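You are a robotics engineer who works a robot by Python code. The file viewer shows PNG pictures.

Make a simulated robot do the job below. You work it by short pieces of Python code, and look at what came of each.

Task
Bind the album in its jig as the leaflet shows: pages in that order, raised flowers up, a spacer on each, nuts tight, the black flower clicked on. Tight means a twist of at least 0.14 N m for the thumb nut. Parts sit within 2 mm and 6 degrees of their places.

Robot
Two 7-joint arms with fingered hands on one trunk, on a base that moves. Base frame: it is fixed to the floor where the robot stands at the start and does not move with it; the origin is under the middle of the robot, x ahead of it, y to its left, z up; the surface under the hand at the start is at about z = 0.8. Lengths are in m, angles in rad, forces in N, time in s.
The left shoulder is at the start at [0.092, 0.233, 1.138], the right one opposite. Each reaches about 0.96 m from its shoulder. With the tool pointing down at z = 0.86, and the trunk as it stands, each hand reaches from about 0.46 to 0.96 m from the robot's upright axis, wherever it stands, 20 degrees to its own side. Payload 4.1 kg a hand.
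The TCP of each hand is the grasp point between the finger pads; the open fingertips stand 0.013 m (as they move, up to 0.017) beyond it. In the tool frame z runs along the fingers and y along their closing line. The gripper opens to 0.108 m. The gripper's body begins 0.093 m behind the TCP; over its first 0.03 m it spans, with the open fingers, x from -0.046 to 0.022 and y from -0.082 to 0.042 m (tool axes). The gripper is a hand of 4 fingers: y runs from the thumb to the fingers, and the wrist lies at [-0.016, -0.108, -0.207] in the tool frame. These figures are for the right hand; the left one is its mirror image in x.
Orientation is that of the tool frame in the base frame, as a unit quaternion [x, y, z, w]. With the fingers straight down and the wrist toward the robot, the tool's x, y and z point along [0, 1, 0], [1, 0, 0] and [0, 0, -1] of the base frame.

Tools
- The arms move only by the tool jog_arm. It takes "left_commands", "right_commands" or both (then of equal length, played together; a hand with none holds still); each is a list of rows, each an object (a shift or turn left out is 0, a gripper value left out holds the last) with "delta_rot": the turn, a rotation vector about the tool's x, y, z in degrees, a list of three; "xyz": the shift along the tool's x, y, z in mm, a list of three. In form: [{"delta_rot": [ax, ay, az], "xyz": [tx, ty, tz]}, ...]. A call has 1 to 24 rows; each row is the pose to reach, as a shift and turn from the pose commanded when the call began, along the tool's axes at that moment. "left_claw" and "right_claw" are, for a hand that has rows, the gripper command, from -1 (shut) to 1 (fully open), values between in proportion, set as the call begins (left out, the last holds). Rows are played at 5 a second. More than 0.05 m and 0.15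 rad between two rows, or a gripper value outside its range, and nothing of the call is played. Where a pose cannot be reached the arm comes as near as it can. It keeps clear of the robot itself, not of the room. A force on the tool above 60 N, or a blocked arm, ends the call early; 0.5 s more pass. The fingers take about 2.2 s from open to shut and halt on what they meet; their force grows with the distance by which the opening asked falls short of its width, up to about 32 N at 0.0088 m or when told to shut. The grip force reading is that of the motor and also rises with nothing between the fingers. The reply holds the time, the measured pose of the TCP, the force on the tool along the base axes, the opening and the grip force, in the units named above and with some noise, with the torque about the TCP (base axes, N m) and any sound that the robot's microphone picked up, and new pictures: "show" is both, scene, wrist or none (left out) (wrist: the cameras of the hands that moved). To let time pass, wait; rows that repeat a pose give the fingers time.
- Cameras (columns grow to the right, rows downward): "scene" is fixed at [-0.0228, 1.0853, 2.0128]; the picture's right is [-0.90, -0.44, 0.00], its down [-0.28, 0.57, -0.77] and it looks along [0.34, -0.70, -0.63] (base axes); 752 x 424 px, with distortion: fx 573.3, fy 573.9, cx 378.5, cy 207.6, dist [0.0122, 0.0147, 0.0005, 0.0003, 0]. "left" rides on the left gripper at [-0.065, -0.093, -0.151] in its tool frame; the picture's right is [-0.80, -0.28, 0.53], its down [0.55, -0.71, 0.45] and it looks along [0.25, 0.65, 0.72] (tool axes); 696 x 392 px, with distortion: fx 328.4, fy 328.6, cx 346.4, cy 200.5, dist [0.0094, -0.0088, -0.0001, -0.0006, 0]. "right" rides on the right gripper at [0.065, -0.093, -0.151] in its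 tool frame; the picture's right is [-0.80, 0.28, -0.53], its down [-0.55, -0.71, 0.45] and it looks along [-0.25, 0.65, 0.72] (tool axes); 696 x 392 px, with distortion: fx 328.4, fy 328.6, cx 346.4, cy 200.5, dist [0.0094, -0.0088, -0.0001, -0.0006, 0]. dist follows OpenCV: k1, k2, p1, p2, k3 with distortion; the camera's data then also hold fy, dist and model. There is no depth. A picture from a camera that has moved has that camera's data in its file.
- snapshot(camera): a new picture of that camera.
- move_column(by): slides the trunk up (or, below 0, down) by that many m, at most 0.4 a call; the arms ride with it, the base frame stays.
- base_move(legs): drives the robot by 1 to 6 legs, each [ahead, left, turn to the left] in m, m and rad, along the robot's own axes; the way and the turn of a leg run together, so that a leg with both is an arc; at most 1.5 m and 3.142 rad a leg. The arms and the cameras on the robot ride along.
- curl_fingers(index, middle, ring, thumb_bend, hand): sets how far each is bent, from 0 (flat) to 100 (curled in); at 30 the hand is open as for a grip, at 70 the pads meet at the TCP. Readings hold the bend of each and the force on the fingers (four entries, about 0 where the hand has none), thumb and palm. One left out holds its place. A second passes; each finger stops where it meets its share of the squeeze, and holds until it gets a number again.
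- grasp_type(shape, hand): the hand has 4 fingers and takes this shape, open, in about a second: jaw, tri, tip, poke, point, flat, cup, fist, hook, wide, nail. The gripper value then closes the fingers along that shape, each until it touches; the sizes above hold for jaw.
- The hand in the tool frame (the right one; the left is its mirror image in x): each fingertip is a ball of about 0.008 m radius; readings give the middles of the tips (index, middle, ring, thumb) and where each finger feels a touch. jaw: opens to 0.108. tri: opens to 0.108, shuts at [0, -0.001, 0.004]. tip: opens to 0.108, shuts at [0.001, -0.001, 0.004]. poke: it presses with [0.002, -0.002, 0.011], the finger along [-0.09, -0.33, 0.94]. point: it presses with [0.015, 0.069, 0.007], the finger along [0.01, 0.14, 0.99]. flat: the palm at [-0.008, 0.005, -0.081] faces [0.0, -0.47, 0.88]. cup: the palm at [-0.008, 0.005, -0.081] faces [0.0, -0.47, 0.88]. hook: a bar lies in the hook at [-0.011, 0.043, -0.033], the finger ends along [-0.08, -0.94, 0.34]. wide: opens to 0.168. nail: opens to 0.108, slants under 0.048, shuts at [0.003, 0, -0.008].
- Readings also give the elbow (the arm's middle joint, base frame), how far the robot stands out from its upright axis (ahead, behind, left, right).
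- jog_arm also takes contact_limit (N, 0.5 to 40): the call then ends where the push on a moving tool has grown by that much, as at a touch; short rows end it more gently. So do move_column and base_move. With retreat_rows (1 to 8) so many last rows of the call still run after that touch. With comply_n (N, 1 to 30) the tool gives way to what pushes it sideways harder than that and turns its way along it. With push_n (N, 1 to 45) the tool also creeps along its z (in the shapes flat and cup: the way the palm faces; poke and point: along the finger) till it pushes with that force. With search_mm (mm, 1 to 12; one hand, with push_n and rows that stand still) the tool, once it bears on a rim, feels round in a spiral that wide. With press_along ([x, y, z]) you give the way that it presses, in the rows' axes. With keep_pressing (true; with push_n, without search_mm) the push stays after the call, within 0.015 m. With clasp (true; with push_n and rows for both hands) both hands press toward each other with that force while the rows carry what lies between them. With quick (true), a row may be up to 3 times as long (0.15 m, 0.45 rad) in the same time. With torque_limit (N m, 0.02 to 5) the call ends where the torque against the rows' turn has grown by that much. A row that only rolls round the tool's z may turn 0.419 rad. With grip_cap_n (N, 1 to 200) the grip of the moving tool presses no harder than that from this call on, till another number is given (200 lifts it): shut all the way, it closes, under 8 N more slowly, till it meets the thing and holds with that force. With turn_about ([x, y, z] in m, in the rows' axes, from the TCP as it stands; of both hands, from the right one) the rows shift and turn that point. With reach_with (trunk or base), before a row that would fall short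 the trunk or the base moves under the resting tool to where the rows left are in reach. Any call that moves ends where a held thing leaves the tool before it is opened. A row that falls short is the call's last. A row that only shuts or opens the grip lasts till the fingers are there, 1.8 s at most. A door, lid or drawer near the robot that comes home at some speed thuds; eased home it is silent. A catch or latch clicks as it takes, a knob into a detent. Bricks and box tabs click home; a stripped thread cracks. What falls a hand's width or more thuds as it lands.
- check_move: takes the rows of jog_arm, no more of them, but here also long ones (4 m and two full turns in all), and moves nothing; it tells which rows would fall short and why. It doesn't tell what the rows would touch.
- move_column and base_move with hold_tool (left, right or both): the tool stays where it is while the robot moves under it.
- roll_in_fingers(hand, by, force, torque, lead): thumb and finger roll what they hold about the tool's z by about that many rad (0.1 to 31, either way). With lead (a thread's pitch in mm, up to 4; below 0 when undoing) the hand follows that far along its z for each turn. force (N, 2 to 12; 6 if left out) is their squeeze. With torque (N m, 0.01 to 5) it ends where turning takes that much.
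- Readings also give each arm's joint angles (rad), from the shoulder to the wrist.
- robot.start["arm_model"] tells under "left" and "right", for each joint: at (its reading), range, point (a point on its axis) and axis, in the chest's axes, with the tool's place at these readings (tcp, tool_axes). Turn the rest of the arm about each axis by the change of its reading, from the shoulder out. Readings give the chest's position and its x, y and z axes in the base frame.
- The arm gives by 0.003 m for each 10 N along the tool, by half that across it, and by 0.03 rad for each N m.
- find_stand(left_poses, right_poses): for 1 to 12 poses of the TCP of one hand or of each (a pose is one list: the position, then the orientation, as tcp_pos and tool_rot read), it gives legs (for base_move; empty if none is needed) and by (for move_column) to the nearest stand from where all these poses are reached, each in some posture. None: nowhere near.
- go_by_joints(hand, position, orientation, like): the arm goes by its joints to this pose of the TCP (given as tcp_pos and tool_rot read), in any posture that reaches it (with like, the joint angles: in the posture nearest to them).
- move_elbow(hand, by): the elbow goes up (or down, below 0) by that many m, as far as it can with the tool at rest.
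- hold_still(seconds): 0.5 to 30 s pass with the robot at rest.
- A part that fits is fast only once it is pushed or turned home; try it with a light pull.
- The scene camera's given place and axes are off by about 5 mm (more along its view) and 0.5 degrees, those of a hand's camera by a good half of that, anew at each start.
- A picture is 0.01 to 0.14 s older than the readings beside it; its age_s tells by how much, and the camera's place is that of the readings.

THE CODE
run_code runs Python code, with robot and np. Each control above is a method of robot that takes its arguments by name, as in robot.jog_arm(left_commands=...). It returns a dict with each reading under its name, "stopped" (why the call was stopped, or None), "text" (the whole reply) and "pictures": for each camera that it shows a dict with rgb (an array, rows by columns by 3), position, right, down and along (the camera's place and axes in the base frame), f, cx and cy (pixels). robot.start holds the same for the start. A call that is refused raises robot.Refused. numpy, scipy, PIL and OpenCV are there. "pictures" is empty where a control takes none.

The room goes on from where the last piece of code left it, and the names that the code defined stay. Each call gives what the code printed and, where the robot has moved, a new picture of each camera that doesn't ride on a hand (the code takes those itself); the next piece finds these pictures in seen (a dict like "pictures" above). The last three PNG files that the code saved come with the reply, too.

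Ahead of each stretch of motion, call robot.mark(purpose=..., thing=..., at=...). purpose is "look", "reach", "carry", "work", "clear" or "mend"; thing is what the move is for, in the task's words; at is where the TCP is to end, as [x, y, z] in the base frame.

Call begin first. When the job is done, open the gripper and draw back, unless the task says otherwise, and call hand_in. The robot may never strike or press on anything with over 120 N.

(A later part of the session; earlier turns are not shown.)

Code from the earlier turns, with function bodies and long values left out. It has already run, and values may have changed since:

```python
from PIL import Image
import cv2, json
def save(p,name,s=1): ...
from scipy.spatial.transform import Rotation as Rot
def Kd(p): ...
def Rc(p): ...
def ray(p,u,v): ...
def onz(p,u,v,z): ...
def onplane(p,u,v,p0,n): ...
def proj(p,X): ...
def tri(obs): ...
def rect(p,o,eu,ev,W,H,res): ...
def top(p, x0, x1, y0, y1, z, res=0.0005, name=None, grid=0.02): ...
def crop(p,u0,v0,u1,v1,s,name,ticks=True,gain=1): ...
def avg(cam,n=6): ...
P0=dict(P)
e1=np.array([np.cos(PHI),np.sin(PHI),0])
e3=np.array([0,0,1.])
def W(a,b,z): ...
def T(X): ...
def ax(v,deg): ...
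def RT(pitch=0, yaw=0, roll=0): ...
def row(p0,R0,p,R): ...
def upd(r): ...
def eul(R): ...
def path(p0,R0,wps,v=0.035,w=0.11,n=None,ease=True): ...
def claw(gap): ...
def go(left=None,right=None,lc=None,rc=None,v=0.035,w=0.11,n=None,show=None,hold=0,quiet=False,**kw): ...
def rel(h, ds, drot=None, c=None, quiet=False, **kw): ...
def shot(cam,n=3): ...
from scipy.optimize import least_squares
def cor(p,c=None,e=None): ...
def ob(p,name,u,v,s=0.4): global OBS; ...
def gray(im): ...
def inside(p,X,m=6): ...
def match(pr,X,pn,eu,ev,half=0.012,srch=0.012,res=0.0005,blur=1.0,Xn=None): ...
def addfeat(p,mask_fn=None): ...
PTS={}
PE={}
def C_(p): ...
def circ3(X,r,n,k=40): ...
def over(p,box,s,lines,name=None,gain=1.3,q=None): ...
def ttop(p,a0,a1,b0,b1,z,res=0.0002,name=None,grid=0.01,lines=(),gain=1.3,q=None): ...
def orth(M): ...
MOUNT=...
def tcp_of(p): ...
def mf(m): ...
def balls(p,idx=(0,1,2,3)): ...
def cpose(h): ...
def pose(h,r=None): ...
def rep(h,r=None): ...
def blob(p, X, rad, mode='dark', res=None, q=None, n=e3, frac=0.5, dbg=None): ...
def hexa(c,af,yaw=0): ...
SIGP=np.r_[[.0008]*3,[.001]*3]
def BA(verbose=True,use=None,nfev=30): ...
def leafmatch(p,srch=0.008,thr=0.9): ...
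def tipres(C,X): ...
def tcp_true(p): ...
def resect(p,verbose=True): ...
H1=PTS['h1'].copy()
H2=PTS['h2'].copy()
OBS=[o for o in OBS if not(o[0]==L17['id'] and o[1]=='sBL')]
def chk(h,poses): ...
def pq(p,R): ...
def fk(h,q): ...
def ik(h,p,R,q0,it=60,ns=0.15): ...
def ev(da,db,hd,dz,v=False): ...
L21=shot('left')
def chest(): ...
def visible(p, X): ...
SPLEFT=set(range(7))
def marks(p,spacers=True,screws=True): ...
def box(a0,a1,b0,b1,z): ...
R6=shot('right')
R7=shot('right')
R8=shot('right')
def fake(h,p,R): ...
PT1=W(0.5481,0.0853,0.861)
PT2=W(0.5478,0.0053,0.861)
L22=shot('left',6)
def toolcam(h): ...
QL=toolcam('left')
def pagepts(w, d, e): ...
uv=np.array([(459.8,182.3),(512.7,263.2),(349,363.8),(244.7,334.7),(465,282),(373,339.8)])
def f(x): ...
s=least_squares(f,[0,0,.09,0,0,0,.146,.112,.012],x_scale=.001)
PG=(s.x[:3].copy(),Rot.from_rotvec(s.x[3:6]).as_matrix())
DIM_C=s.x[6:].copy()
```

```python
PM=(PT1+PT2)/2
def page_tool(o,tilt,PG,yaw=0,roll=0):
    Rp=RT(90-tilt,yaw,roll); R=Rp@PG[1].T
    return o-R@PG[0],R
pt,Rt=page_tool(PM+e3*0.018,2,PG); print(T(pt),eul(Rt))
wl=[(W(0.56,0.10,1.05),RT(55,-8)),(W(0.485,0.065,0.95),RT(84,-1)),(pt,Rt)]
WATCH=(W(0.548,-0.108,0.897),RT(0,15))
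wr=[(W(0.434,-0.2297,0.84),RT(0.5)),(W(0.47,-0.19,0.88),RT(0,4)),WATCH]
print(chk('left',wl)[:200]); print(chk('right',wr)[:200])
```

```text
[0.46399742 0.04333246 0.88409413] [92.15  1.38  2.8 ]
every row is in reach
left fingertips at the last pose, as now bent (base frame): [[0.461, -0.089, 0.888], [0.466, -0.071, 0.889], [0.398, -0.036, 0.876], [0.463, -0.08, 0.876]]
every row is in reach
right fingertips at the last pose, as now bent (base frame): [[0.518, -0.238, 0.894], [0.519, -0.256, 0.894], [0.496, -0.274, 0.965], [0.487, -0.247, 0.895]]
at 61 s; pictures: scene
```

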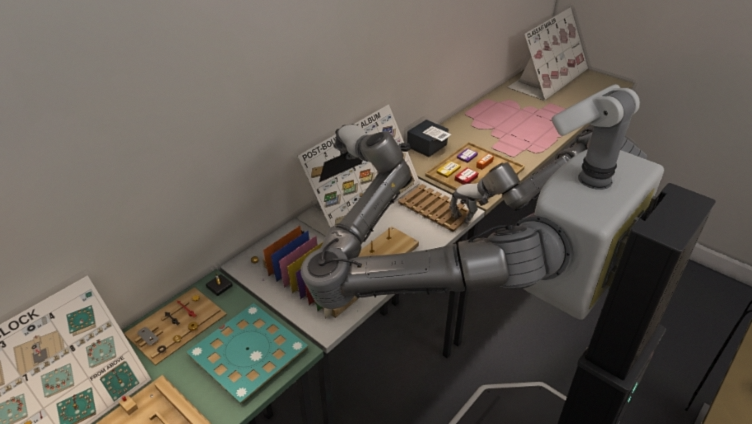

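```python
robot.mark(purpose='carry',thing='black back cover and spacer',at=list(pt))
r=go(left=[(W(0.56,0.10,1.06),RT(52,-8)),(W(0.505,0.085,0.995),RT(72,-3))],right=wr)
R9=shot('right',6); leafmatch(R9); marks(R9,False); resect(R9); save(R9,'a.png',2)
L23=shot('left'); save(L23,'b.png',2); print(r['left_joint angles'],r['left_elbow'],r['right_elbow'])
```

```text
left t 64.2 T [0.5066 0.0863 0.9953] pyr [72.   -2.97 -0.08] F [-0.6  0.7 -1.9] M [-0.02  0.04  0.  ] gap 0.0004 ff [5.6, 5.6, 0.0, 0.0, 11.5, 0.1] stop None
  extra {'left_touch': [[-0.0091, 0.0017, 0.0027], [0.009, 0.001, 0.0028], None, [-0.0002, -0.0003, 0.0018]], 'right_touch': [[0.0105, 0.0092, 0.0034], [-0.0098, 0.01, 0.0035], None, [0.0, -0.0098, 0.0029]]}
right t 64.2 T [ 0.5504 -0.104   0.8979] pyr [ 0.03 15.15  0.38] F [-0.2 -0.3  0.4] M [0.01 0.   0.  ] gap 0.016 ff [3.9, 3.6, 0.0, 0.0, 7.5, 0.0] stop None
  extra {'left_touch': [[-0.0091, 0.0017, 0.0027], [0.009, 0.001, 0.0028], None, [-0.0002, -0.0003, 0.0018]], 'right_touch': [[0.0105, 0.0092, 0.0034], [-0.0098, 0.01, 0.0035], None, [0.0, -0.0098, 0.0029]]}
resect 28 rms 3.34 [ 1.  -0.6  1.5] [-0.02  0.04 -0.07]
[0.435, 0.646, -1.175, 2.0, -1.3, -1.272, 1.723] [0.2921, 0.3712, 0.9362] [0.1734, -0.5223, 1.089]
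at 64 s; pictures: scene, a.png, b.png
```

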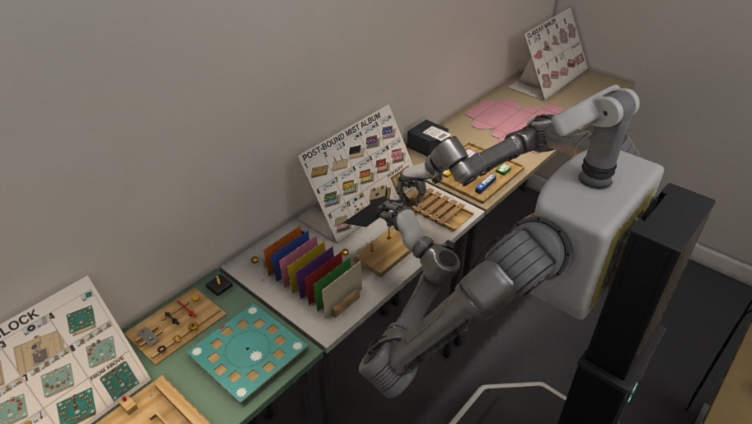

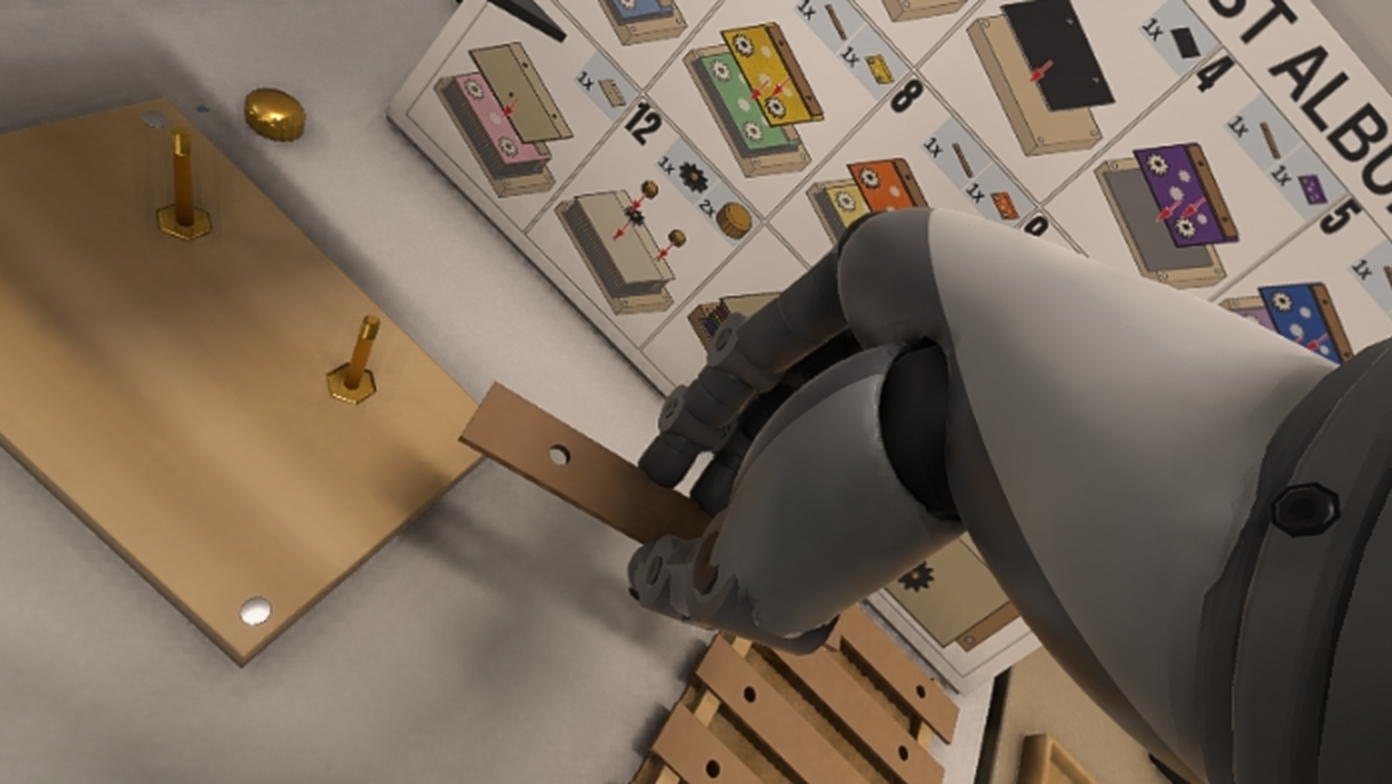

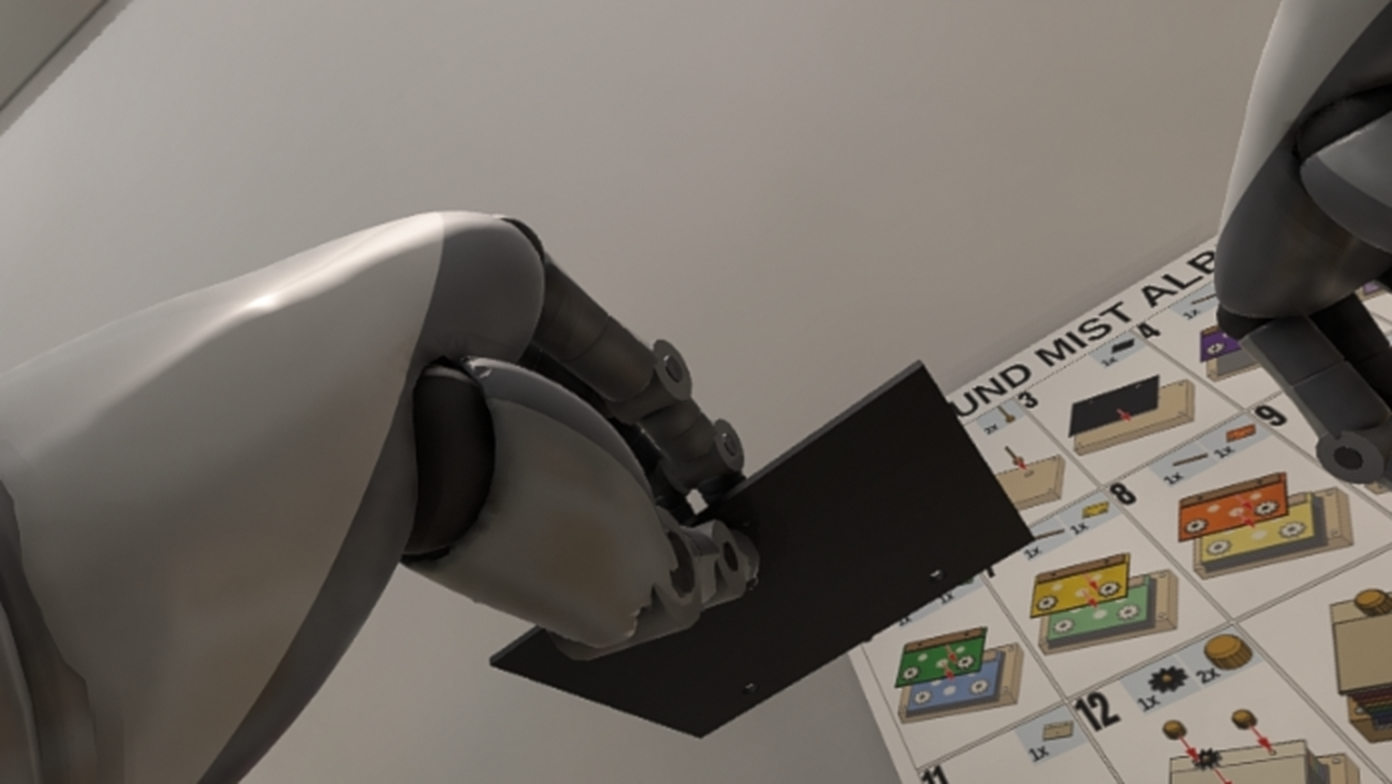

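```python
from scipy.ndimage import map_coordinates
def resect(p,verbose=True):
    global OBS
    for it in range(2):
        o=[x for x in OBS if x[0]==p['id'] and x[1] in PTS]
        if len(o)==0: return
        X=np.array([PTS[x[1]] for x in o]); uv=np.array([x[2:4] for x in o]); s=np.array([x[4] for x in o])
        f=lambda e:np.r_[((proj(cor(p,None,e),X)-uv)/s[:,None]).ravel(),e/SIGP]
        r=least_squares(f,np.zeros(6),loss='soft_l1',f_scale=1.0,x_scale=0.001); PE[p['id']]=r.x
        e=np.linalg.norm(proj(C_(p),X)-uv,axis=1); bad={x[1] for x,ee in zip(o,e) if ee>0.8}
        if not bad or len(o)<5: break
        OBS=[x for x in OBS if not(x[0]==p['id'] and x[1] in bad)]
    if verbose: print('resect',p['cam'],len(o),'rms',np.sqrt((e**2).mean()).round(2),(T(Rc(p).T@r.x[:3])*1000).round(1),np.degrees(r.x[3:]).round(2))
def locate(p,spacers=False,verbose=True):
    leafmatch(p); marks(p,spacers); resect(p,verbose); return p
def handfree(cam,uv,m=4):
    poly=np.array([[312,305],[310,280],[318,268],[345,262],[335,240],[318,235],[335,175],[400,115],[440,95],[696,150],[696,392],[585,392],[470,275],[420,335],[380,332]],np.float32)
    out=[]
    for u,v in uv:
        ok=3<u<693 and 3<v<389
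        if cam=='left': u=696-u
        out.append(ok and cv2.pointPolygonTest(poly,(float(u),float(v)),True)<-m)
    return np.array(out)
def edgefind(img,uv,nrm,R,thr=14):
    # nrm points outward; first clear change from the inside colour
    t=np.arange(-R,R+0.01,0.25); xy=uv[:,None,:]+t[None,:,None]*nrm[:,None,:]
    pr=np.stack([map_coordinates(img[...,c].astype(float),[xy[...,1],xy[...,0]],order=1,mode='nearest') for c in range(3)],-1)
    g=np.linalg.norm(pr[:,4:]-pr[:,:-4],axis=2); tg=t[2:-2]; out=np.full(len(uv),np.nan)
    for i in range(len(uv)):
        gi=g[i]; th=max(thr,0.25*gi.max())
        c=[j for j in range(1,len(gi)-1) if gi[j]>th and gi[j]>=gi[j-1] and gi[j]>=gi[j+1] and gi[j]>=gi[max(0,j-4):j+5].max()]
        if not c: continue
        j=c[0]; lo_,hi=max(0,j-4),min(len(gi),j+5); w=np.maximum(gi[lo_:hi]-0.5*gi[j],0); out[i]=(w*tg[lo_:hi]).sum()/w.sum()
    return out
def fitedges(p,q,edges,inner,o,R,ranges=(9,4,2.5),pts=None,prior=None,n=30,mask=None,verbose=False):
    # edges: list of (A,B) in the part's frame; inner: a point inside the face; pts: [(X,u,v,sigma)]
    S_=np.concatenate([A+np.linspace(.04,.96,n)[:,None]*(B-A) for A,B in edges]); Dd=np.concatenate([np.tile((B-A)/np.linalg.norm(B-A),(n,1)) for A,B in edges])
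    o=o.copy();R=R.copy(); o0,R0_=o.copy(),R.copy()
    for Rg in ranges:
        uv=proj(q,S_@R.T+o); tn=proj(q,(S_+Dd*1e-4)@R.T+o)-uv; tn/=np.linalg.norm(tn,axis=1)[:,None]+1e-12; nr=np.c_[tn[:,1],-tn[:,0]]
        nr*=np.sign(((uv-proj(q,R@inner+o))*nr).sum(1))[:,None]
        ok=handfree(p['cam'],uv,Rg)
        if mask is not None: ok&=mask(uv)
        d=edgefind(p['rgb'],uv,nr,Rg); ok&=np.isfinite(d); tg=uv[ok]+d[ok,None]*nr[ok]
        def f(x):
            R2=R@Rot.from_rotvec(x[3:]).as_matrix(); o2=o+x[:3]
            r=[((proj(q,S_[ok]@R2.T+o2)-tg)*nr[ok]).sum(1)/0.3]
            if pts: r+=[(proj(q,R2@X+o2)[0]-[u,v])/s for X,u,v,s in pts]
            if prior is not None: r.append(np.r_[R0_.T@(o2-o0),Rot.from_matrix(R0_.T@R2).as_rotvec()]/prior)
            return np.concatenate(r)
        s=least_squares(f,np.zeros(6),loss='soft_l1' if Rg>3 else 'cauchy',f_scale=1.0,x_scale=.001); o=o+s.x[:3]; R=R@Rot.from_rotvec(s.x[3:]).as_matrix()
    res=f(s.x)[:ok.sum()]*0.3
    info=dict(n=int(ok.sum()),inl=int((abs(res)<0.6).sum()),med=round(float(np.median(abs(res))),2),tg=tg)
    return o,R,info
def under(p,PG,dim):
    c=pagepts(*dim); o,R,info=fitedges(p,QL,[(c[i],c[(i+1)%4]) for i in range(4)],np.array([0,0,-0.04]),*PG,ranges=(12,7,4,2.5),prior=np.array([.01,.002,.01,.3,.1,.1]))
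    print('under',(o*1000).round(1),np.degrees(Rot.from_matrix(R).as_rotvec()).round(2),{k:v for k,v in info.items() if k!='tg'})
    return o,R
def pagelines(o,R,dim,y=0):
    c=pagepts(*dim)+[0,y,0]; return [c[[0,1,2,3,0]]@R.T+o]+[circ3(R@c[i]+o,.003,R[:,1]) for i in(4,5)]
_=under(L22,PG,DIM_C); _=under(L21,PG,DIM_C); PG=under(L23,PG,DIM_C)
over(L23,(230,165,530,380),4,pagelines(*PG,DIM_C),'a.png',gain=2,q=QL)
resect(R9)
a=over(R9,(70,50,115,130),11,[circ3(PT1,.0024,e3),np.array([PT1,H1]),hexa(H1,.015)]); b=over(R9,(155,145,200,225),11,[circ3(PT2,.0024,e3),np.array([PT2,H2]),hexa(H2,.015)])
a2=crop(R9,70,50,115,130,11,None); b2=crop(R9,155,145,200,225,11,None)
Image.fromarray(np.hstack([a,b,a2,b2])).save('b.png')
```

```text
under [-0.7 -8.6 83.2] [ 4.15 -1.23 -2.9 ] {'n': 105, 'inl': 103, 'med': 0.06}
under [ 0.  -7.3 83.3] [ 3.37 -0.72 -3.26] {'n': 104, 'inl': 102, 'med': 0.09}
under [ -0.5 -12.2  83. ] [ 6.89 -1.06 -2.27] {'n': 103, 'inl': 102, 'med': 0.07}
resect right 26 rms 0.14 [ 1.  -0.5  1.5] [-0.02  0.03 -0.07]
at 64 s; pictures: a.png, b.png
```

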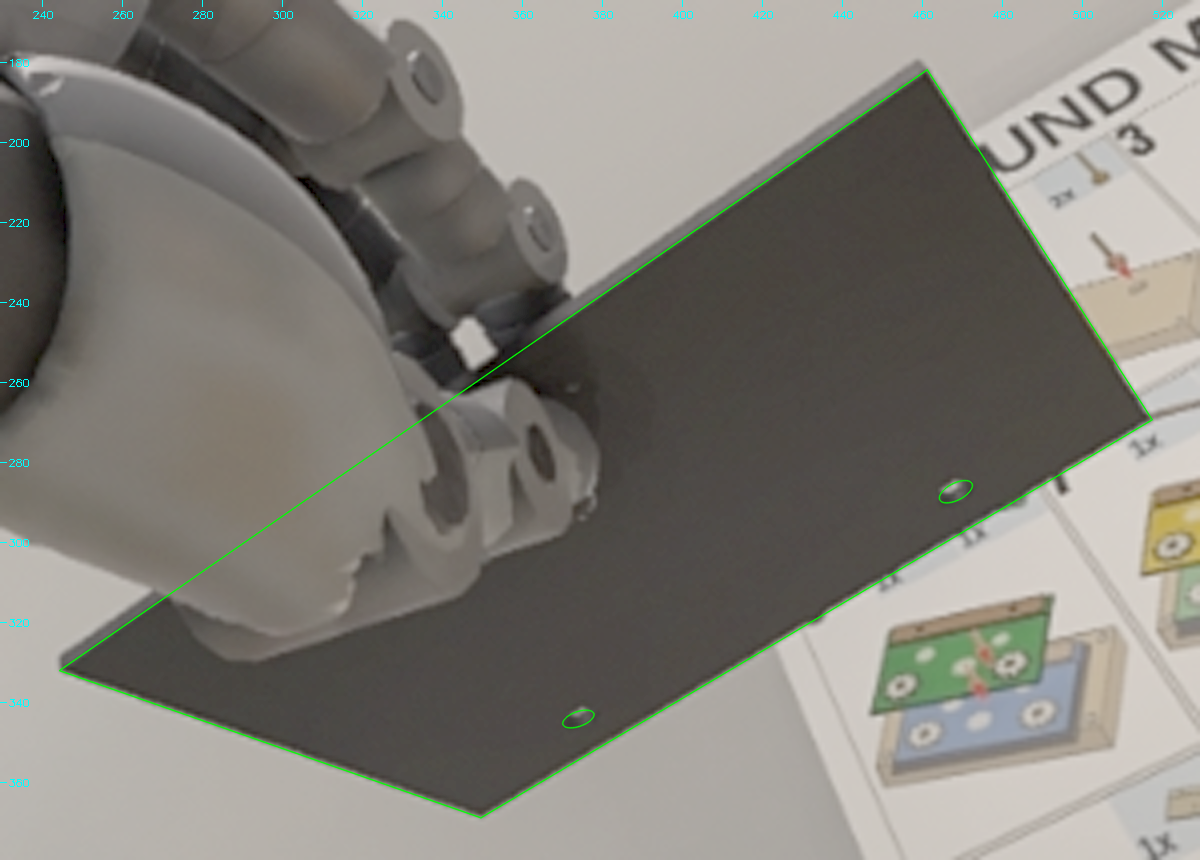

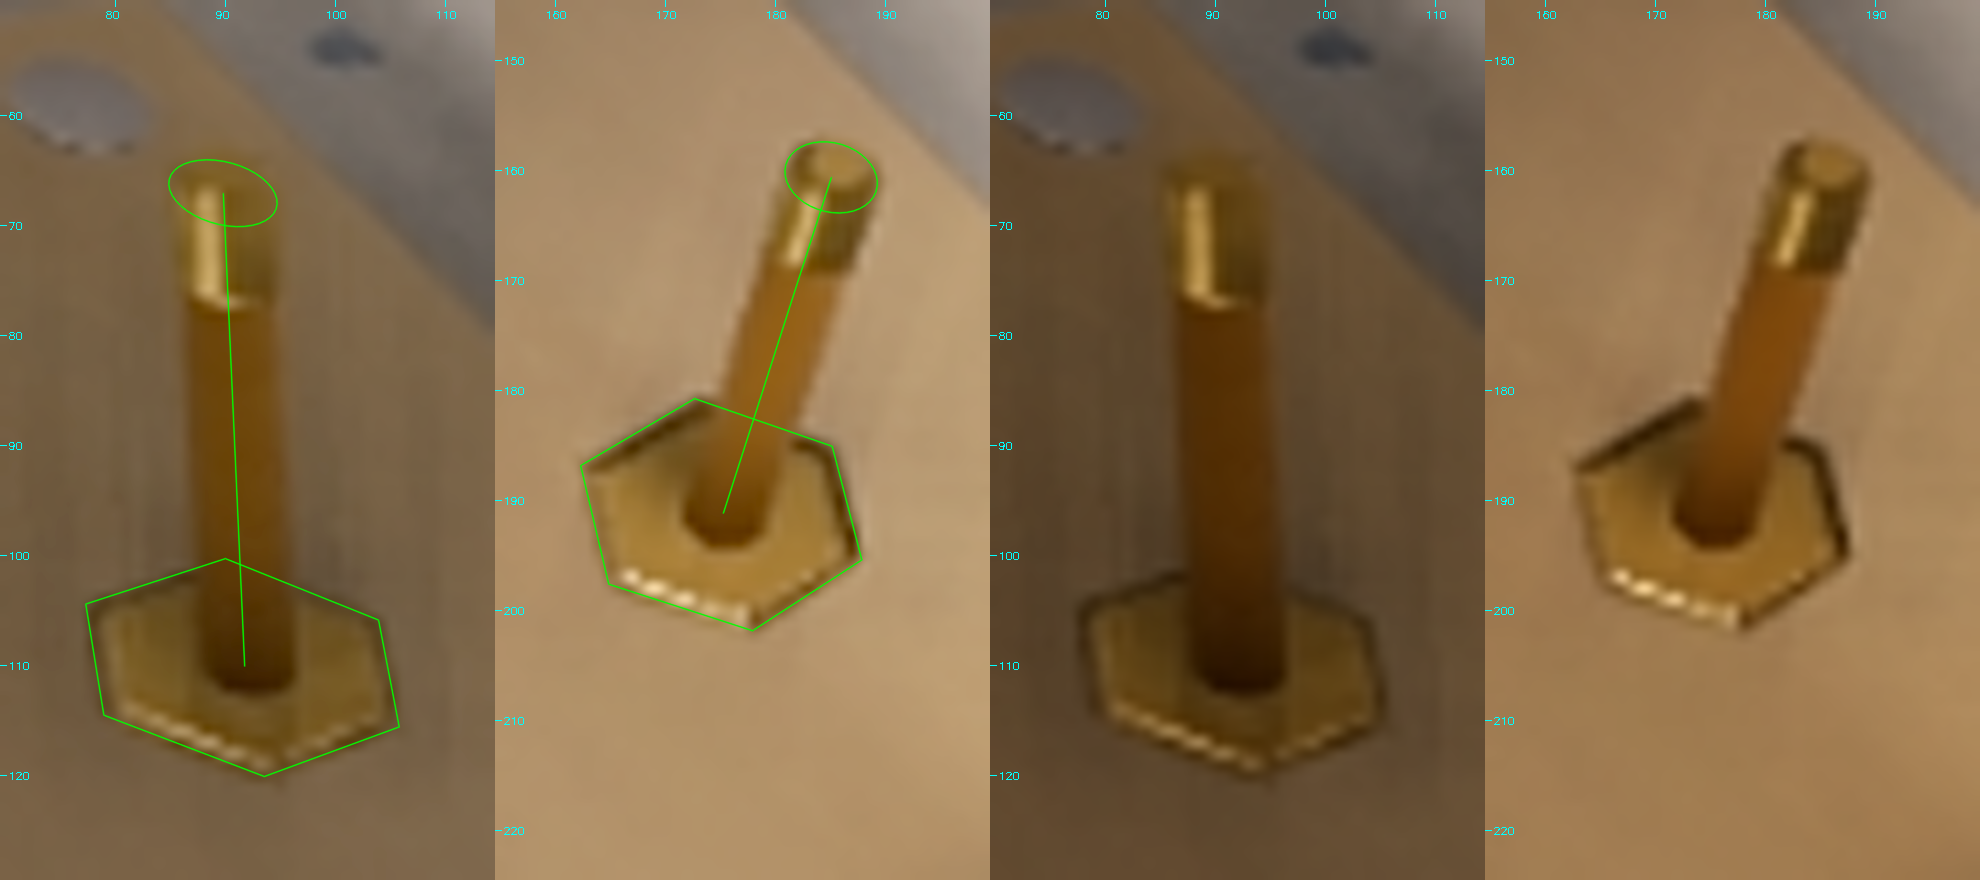

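```python
PT1=W(0.5480,0.0852,0.862); PT2=W(0.5477,0.0054,0.862); PM=(PT1+PT2)/2
pt,Rt=page_tool(PM+e3*0.011,5,PG); print(T(pt),eul(Rt))
robot.mark(purpose='carry',thing='black back cover',at=list(pt))
r=go(left=[(W(0.475,0.055,0.925),RT(87,0)),(pt,Rt)],v=0.03,grip_cap_n=28,lc=-1)
L24=shot('left'); PG=under(L24,PG,DIM_C); locate(L24); save(L24,'b.png',2)
R10=locate(shot('right'))
tp,tR=tcp_true(L24); ow,Rw=tp+tR@PG[0],tR@PG[1]; print(T(ow),eul(Rw))
over(R10,(0,0,330,392),3,pagelines(ow,Rw,DIM_C,0.002)+[circ3(PT1,.0025,e3),circ3(PT2,.0025,e3)],'a.png',gain=2)
```

```text
[0.46446507 0.04392763 0.88248366] [91.91  1.    2.29]
left t 66.6 T [0.4635 0.044  0.8811] pyr [92.03  0.7   2.34] F [ 0.  -0.4  0.4] M [-0.01  0.03  0.  ] gap 0.0004 ff [17.9, 10.5, 0.1, 0.0, 28.7, 0.0] stop None
  extra {'left_touch': [[-0.0091, 0.0026, 0.003], [0.0127, -0.0013, 0.0031], None, [-0.0009, -0.0016, 0.0029]], 'right_touch': [[0.0096, 0.0089, 0.0033], [-0.0101, 0.0095, 0.0043], None, [-0.0001, -0.0096, 0.0034]]}
under [ -0.  -14.9  80.9] [ 8.96 -0.31 -6.99] {'n': 102, 'inl': 82, 'med': 0.11}
resect left 15 rms 0.11 [-0.9 -0.1  0.5] [-0.    0.02  0.15]
resect right 25 rms 0.12 [ 1.  -0.5  1.4] [-0.02  0.02 -0.07]
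[0.5439275  0.04517175 0.86972005] [83.1   0.59 -4.77]
at 67 s; pictures: scene, b.png, a.png
```

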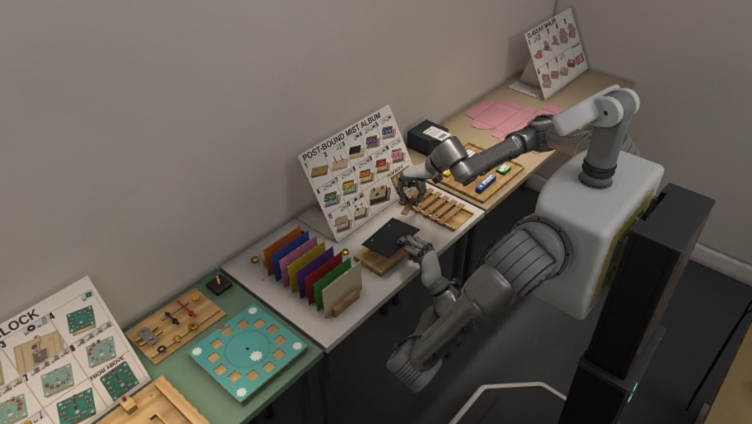

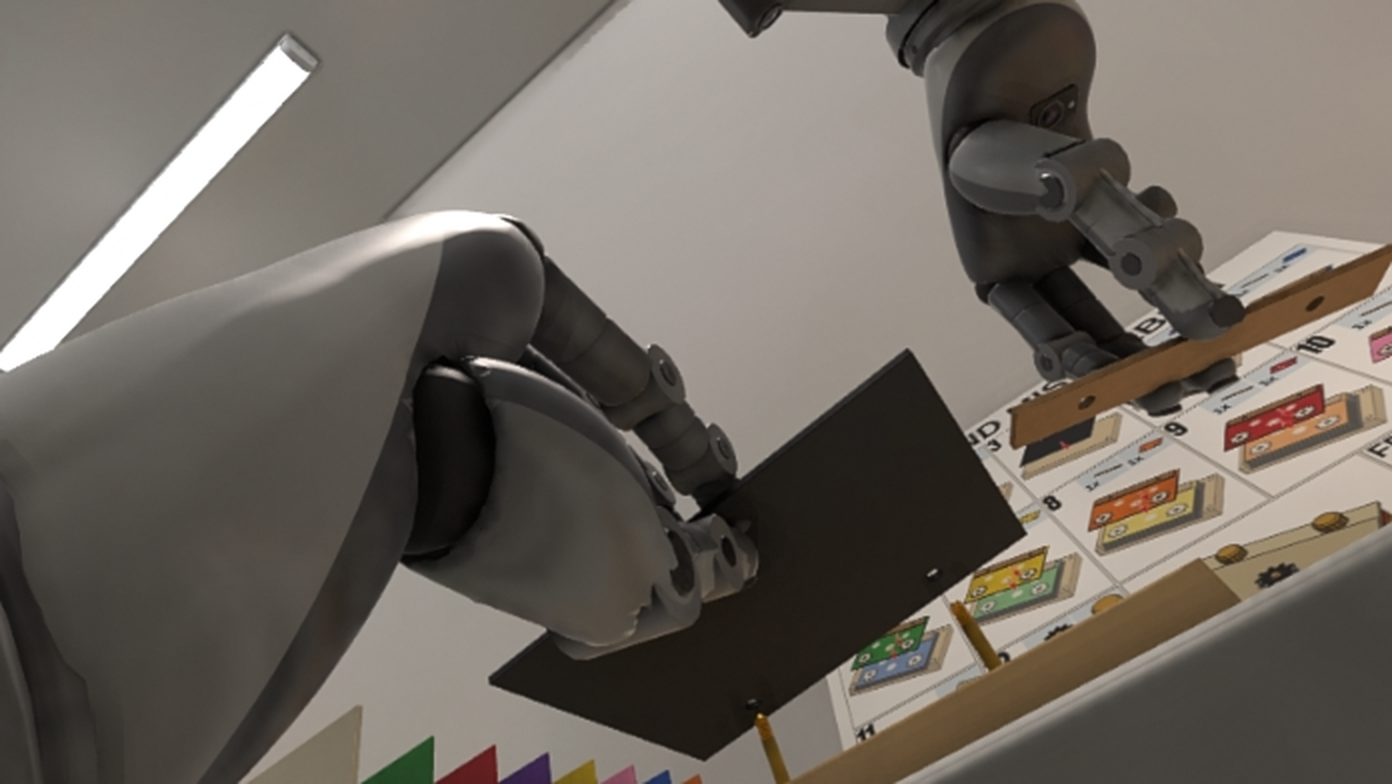

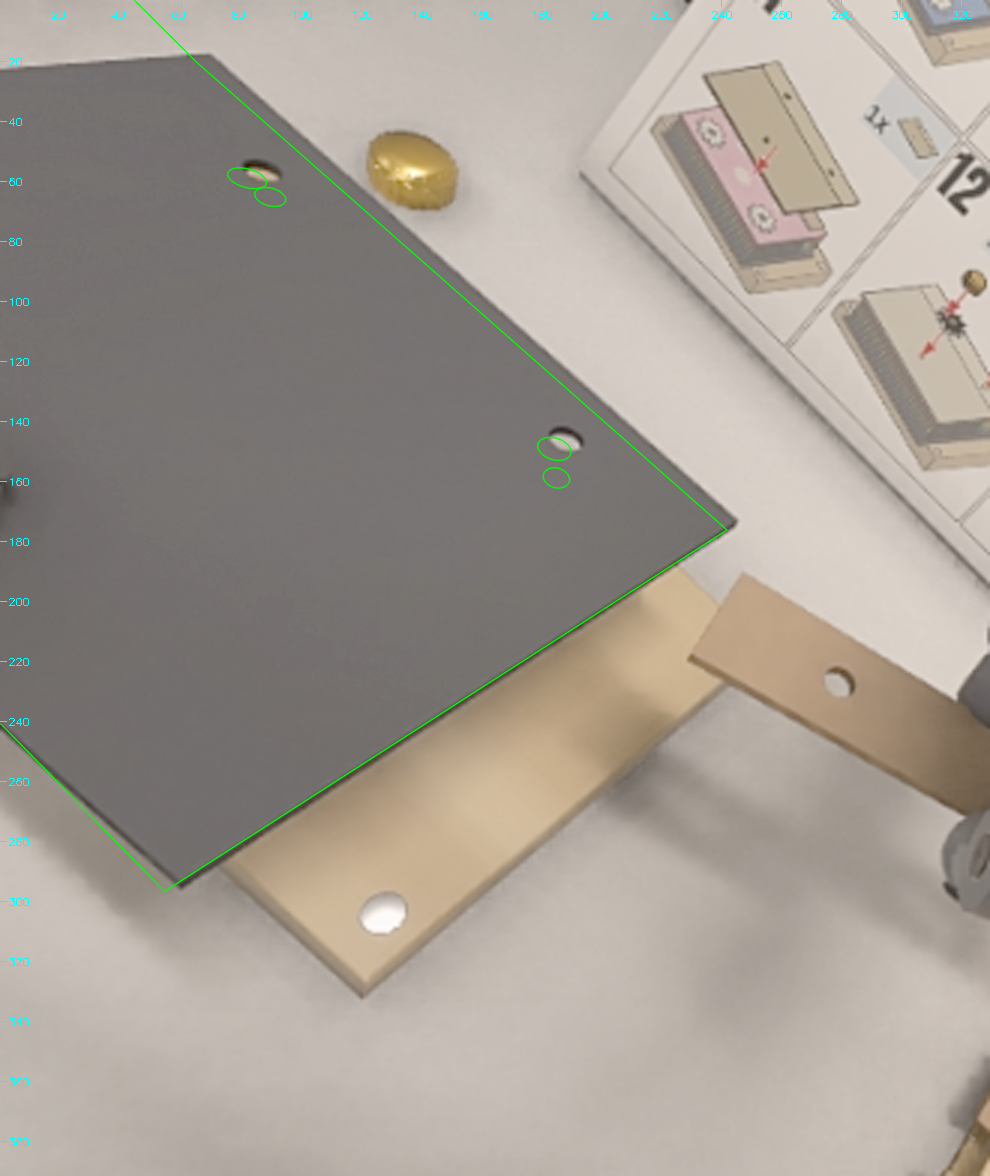

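```python
def edgefind(img,uv,nrm,R,thr=14,frac=0.45):
    t=np.arange(-R,R+0.01,0.25); xy=uv[:,None,:]+t[None,:,None]*nrm[:,None,:]
    pr=np.stack([map_coordinates(img[...,c].astype(float),[xy[...,1],xy[...,0]],order=1,mode='nearest') for c in range(3)],-1)
    g=np.linalg.norm(pr[:,4:]-pr[:,:-4],axis=2); tg=t[2:-2]; out=np.full(len(uv),np.nan)
    for i in range(len(uv)):
        gi=g[i]; th=max(thr,frac*gi.max())
        c=[j for j in range(1,len(gi)-1) if gi[j]>th and gi[j]>=gi[max(0,j-4):j+5].max()]
        if not c: continue
        j=c[0]; lo_,hi=max(0,j-4),min(len(gi),j+5); w=np.maximum(gi[lo_:hi]-0.5*gi[j],0); out[i]=(w*tg[lo_:hi]).sum()/w.sum()
    return out
def boxcorners(dim):
    w,d,e,t=dim; c=np.array([[-w/2,0,e-d],[-w/2,0,e],[w/2,0,e],[w/2,0,e-d]]); return c,c+[0,t,0]
def silh(dim,camloc):
    # silhouette edges of the plate as seen from camloc (part frame)
    lo_,hi=boxcorners(dim); above=camloc[1]>dim[3]/2; ns=np.array([[-1,0,0],[0,0,1],[1,0,0],[0,0,-1.]]); out=[]
    for i in range(4):
        facing=(camloc-lo_[i])@ns[i]>0; c=(lo_ if facing else hi) if above else (hi if facing else lo_)
        out.append((c[i],c[(i+1)%4]))
    return out
def fitplate(views,dim,o,R,ranges=(10,6,3.5,2.5),prior=(.02,.02,.02,.3,.3,.3),n=30,holes=(),freedim=None,skip=(),tag='fit'):
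    # views: [(pic,q,maskfn)], holes: [(q,index(0 right,1 left),y,u,v,sigma)]
    dim=np.array(dim,float); o=o.copy(); R=R.copy(); o0,R0_=o.copy(),R.copy(); tt=np.linspace(.03,.97,n)[:,None]; fd=list(freedim or [])
    for Rg in ranges:
        data=[]
        for vi,(p,q,mask) in enumerate(views):
            cl=R.T@(np.array(q['position'])-o); E=silh(dim,cl)
            S_=np.concatenate([A+tt*(B-A) for A,B in E]); Dd=np.concatenate([np.tile((B-A)/np.linalg.norm(B-A),(n,1)) for A,B in E])
            uv=proj(q,S_@R.T+o); tn=proj(q,(S_+Dd*1e-4)@R.T+o)-uv; tn/=np.linalg.norm(tn,axis=1)[:,None]+1e-12; nr=np.c_[tn[:,1],-tn[:,0]]
            inn=S_*[0.9,1,1]+(np.array([0,0,dim[2]-dim[1]/2])-S_)*[0,0,0.1]
            nr*=np.sign(((uv-proj(q,inn@R.T+o))*nr).sum(1))[:,None]
            ok=handfree(p['cam'],uv,min(Rg,5))
            for (v_,e_) in skip:
                if v_==vi: ok[e_*n:(e_+1)*n]=False
            if mask is not None: ok&=mask(uv)
            d=np.full(len(uv),np.nan); d[ok]=edgefind(p['rgb'],uv[ok],nr[ok],Rg); ok&=np.isfinite(d)
            data.append((q,cl,ok,uv[ok]+d[ok,None]*nr[ok],nr[ok]))
        def f(x,det=False):
            R2=R@Rot.from_rotvec(x[3:6]).as_matrix(); o2=o+x[:3]; dm=dim.copy()
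            if len(x)>6: dm[fd]+=x[6:]
            r=[]
            for q,cl,ok,tg,nr in data:
                S_=np.concatenate([A+tt*(B-A) for A,B in silh(dm,cl)])[ok]; r.append(((proj(q,S_@R2.T+o2)-tg)*nr).sum(1)/0.3 if len(S_) else np.zeros(0))
            if det: return r
            for q,i,y,u,v,s in holes: r.append((proj(q,R2@np.array([(-.04,.04)[i],y*dm[3],0])+o2)[0]-[u,v])/s)
            r.append(np.r_[R0_.T@(o2-o0),Rot.from_matrix(R0_.T@R2).as_rotvec()]/np.array(prior))
            return np.concatenate(r)
        nx=6+(len(fd) if Rg<4 else 0)
        s=least_squares(f,np.zeros(nx),loss='soft_l1' if Rg>3 else 'cauchy',f_scale=1.0,x_scale=.001); res=f(s.x,True)
        o=o+s.x[:3]; R=R@Rot.from_rotvec(s.x[3:6]).as_matrix()
        if nx>6: dim[fd]+=s.x[6:]
    st=[(len(r),int((abs(r)<2).sum()),round(float(np.median(abs(r))*.3),2) if len(r) else 0) for r in res]
    return o,R,dim,st
def plines(o,R,dim,y=1):
    lo_,hi=boxcorners(dim); c=hi if y else lo_
    return [c[[0,1,2,3,0]]@R.T+o]+[circ3(R@np.array([x,y*dim[3],0])+o,.003,R[:,1]) for x in(-.04,.04)]
def holeblob(p,o,R,dim,i,y=1):
    b=blob(p,o+R@np.array([(-.04,.04)[i],y*dim[3],0]),.0065,'any',n=R[:,1],frac=0.35); return b
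DIM_C=np.array([.146,.1068,.0139,.0022])
o,R_,dm,st=fitplate([(L24,C_(L24),None),(R10,C_(R10),None)],DIM_C,ow,Rw); print(T(o).round(4),eul(R_),st)
hs=[]
for i in (0,1):
    b=holeblob(R10,o,R_,dm,i); print(b[0],T(b[1]),b[2]); hs.append((C_(R10),i,1,*b[0],0.2))
o,R_,dm,st=fitplate([(L24,C_(L24),None),(R10,C_(R10),None)],DIM_C,o,R_,ranges=(3.5,2.5,2.5),holes=hs,freedim=[0,1,2,3]); print(T(o).round(4),eul(R_),dm.round(4),st)
posts=[(circ3(PT1,.0015,e3),(255,0,0)),(circ3(PT2,.0015,e3),(255,0,0))]
over(R10,(40,0,260,200),5,plines(o,R_,dm)+posts,'a.png',gain=2)
over(L24,(340,250,530,392),7,plines(o,R_,dm,0)+posts,'b.png',gain=2)
for x in(-.04,.04): print(T(o+R_@np.array([x,0,0])).round(4))
```

```text
[0.5469 0.0452 0.8705] [84.3   0.55 -4.76] [(102, 88, 0.14), (72, 51, 0.26)]
[188.29404435 145.82198346] [0.54743702 0.0057073  0.876021  ] 0.006497058589062322
[86.87248176 56.29055921] [0.54670621 0.08527135 0.86939758] 0.006534468746177218
[0.547  0.0454 0.8706] [84.03  0.53 -4.72] [0.1466 0.108  0.014  0.002 ] [(101, 101, 0.07), (76, 60, 0.11)]
[0.5473 0.0056 0.8739]
[0.5466 0.0853 0.8673]
at 67 s; pictures: a.png, b.png
```

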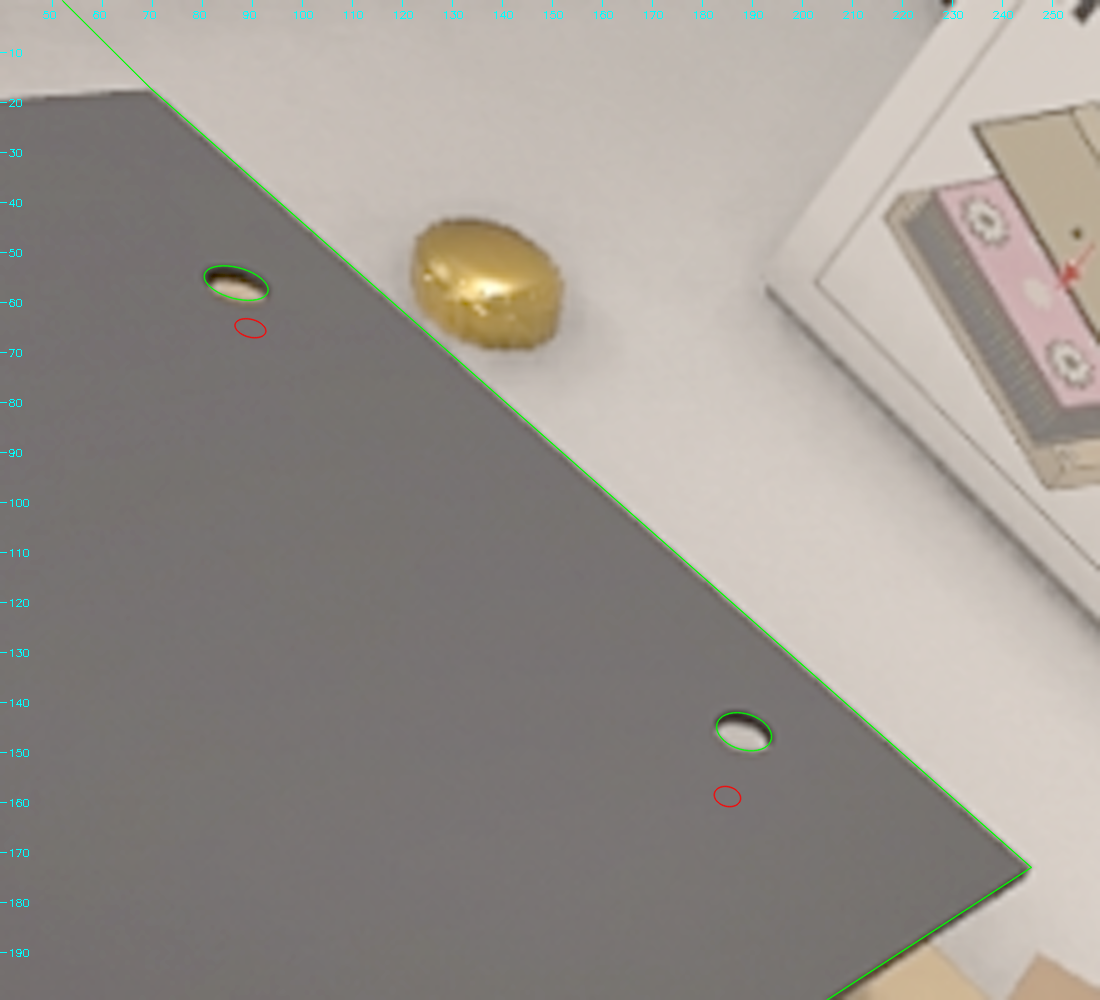

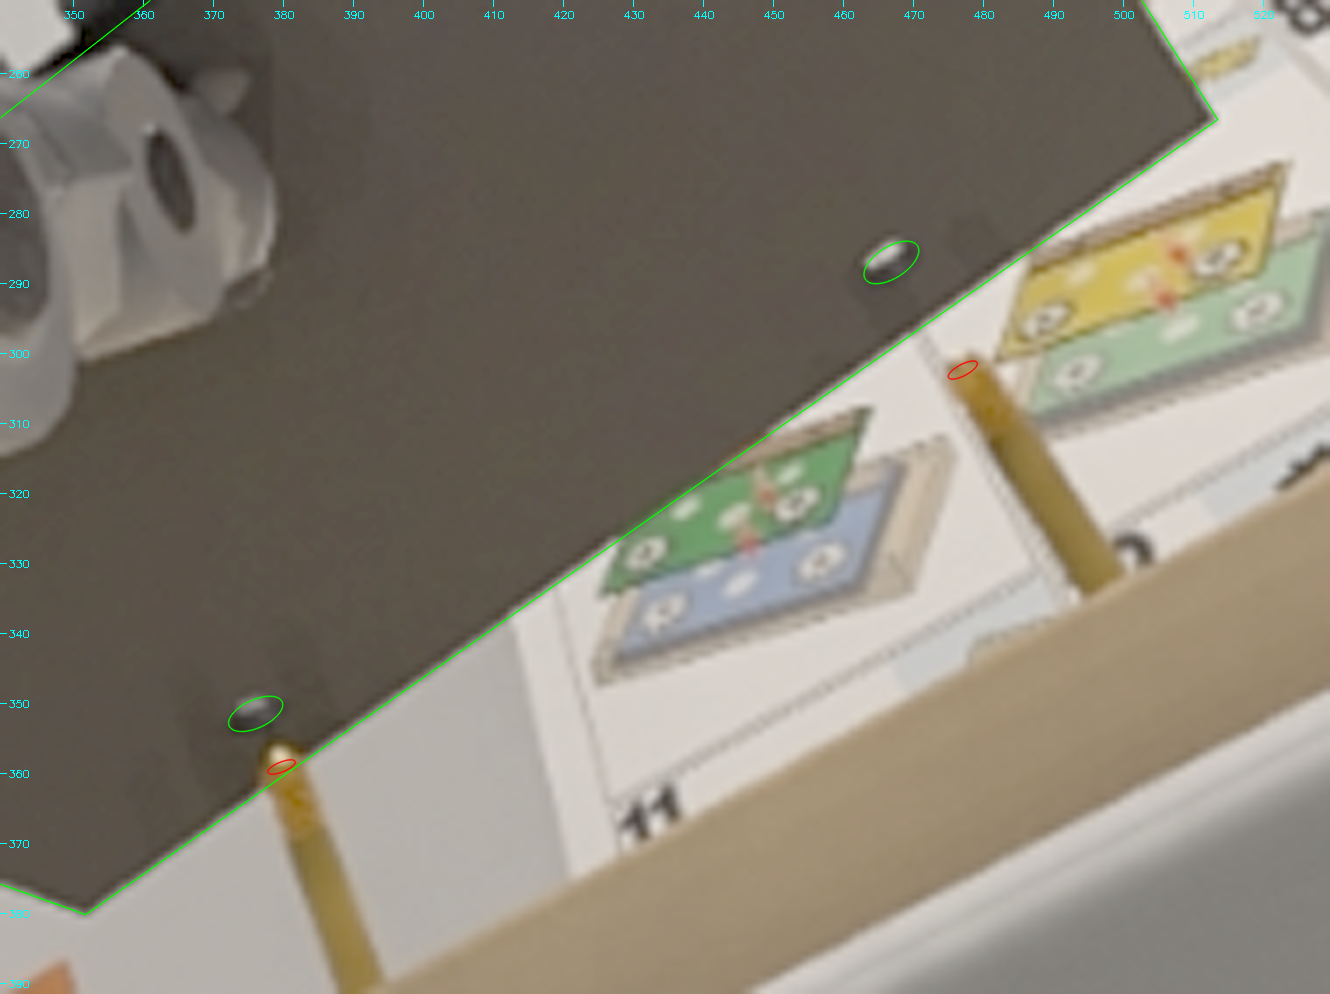

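```python
DIM_C=dm.copy(); PT1=W(0.5480,0.0852,0.8624); PT2=W(0.5477,0.0054,0.8624); PM=(PT1+PT2)/2; PYAW=-0.2
def partrows(h,pic,o,R,targets):
    tp,tR=tcp_true(pic); rows=[]
    for o2,R2 in targets:
        D=R2@R.T; rows.append(row(tp,tR,o2+D@(tp-o),D@tR))
    return rows
def interp(o,R,o2,R2,n):
    rv=Rot.from_matrix(R2@R.T).as_rotvec(); return [(o+(o2-o)*t,Rot.from_rotvec(rv*t).as_matrix()@R) for t in np.arange(1,n+1)/n]
def movepart(h,pic,o,R,targets,c=None,**kw):
    a={h+'_commands':partrows(h,pic,o,R,targets)}
    if c is not None: a[h+'_claw']=c
    r=upd(robot.jog_arm(**a,**kw)); rep(h); return r
def seepage(o,R,dim,holes=True,ranges=(10,6,3.5,2.5),name='a.png',freedim=None):
    global LP,RPc
    LP=locate(shot('left'),verbose=False); RPc=locate(shot('right'),verbose=False)
    views=[(LP,C_(LP),None),(RPc,C_(RPc),None)]
    o,R,dm,st=fitplate(views,dim,o,R,ranges=ranges,freedim=freedim)
    if holes:
        hs=[]
        for i in (0,1):
            b=holeblob(RPc,o,R,dm,i)
            if b and 0.0055<b[2]<0.0072: hs.append((C_(RPc),i,1,*b[0],0.2))
        o,R,dm,st=fitplate(views,dm,o,R,ranges=(3.5,2.5),holes=hs,freedim=freedim); st.append(len(hs))
    dR=(T(o+R@np.array([-.04,0,0])-PT2)*1000).round(1); dL=(T(o+R@np.array([.04,0,0])-PT1)*1000).round(1)
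    print('page',T(o).round(4),eul(R),'holes-post R',dR,'L',dL,st,dm.round(4) if freedim else '')
    posts=[(circ3(PT1,.0015,e3),(255,0,0)),(circ3(PT2,.0015,e3),(255,0,0))]
    a=over(RPc,(30,0,280,230),4,plines(o,R,dm)+posts,gain=1.8); b=over(LP,(330,162,540,392),4,plines(o,R,dm,0)+posts,gain=1.8)
    if name: Image.fromarray(np.hstack([a,b])).save(name)
    return o,R,dm
o2,R2=PM+e3*0.003,RT(85,PYAW)
r=movepart('left',L24,o,R_,interp(o,R_,o2,R2,3))
o,R_,_=seepage(o2,R2,DIM_C)
```

```text
left t 68.5 T [0.4663 0.043  0.8751] pyr [92.91  0.34  6.87] F [-1.3 -0.9 -0.6] M [-0.   -0.03 -0.01] gap 0.0004 ff [11.7, 10.1, 0.0, 0.0, 22.1, 0.1] stop None
  extra {'left_touch': [[-0.01, 0.0011, 0.0026], [0.0107, -0.0006, 0.0033], None, [-0.0005, -0.0024, 0.0031]], 'right_touch': [[0.0101, 0.0091, 0.0035], [-0.0097, 0.0104, 0.0039], None, [-0.0001, -0.01, 0.003]]}
page [0.5485 0.0441 0.8676] [86.25 -1.14  8.73] holes-post R [ 0.  -0.8 -0.9] L [ 1.3 -1.6 11.2] [(99, 99, 0.11), (68, 55, 0.21), 1]
at 68 s; pictures: scene, a.png
```

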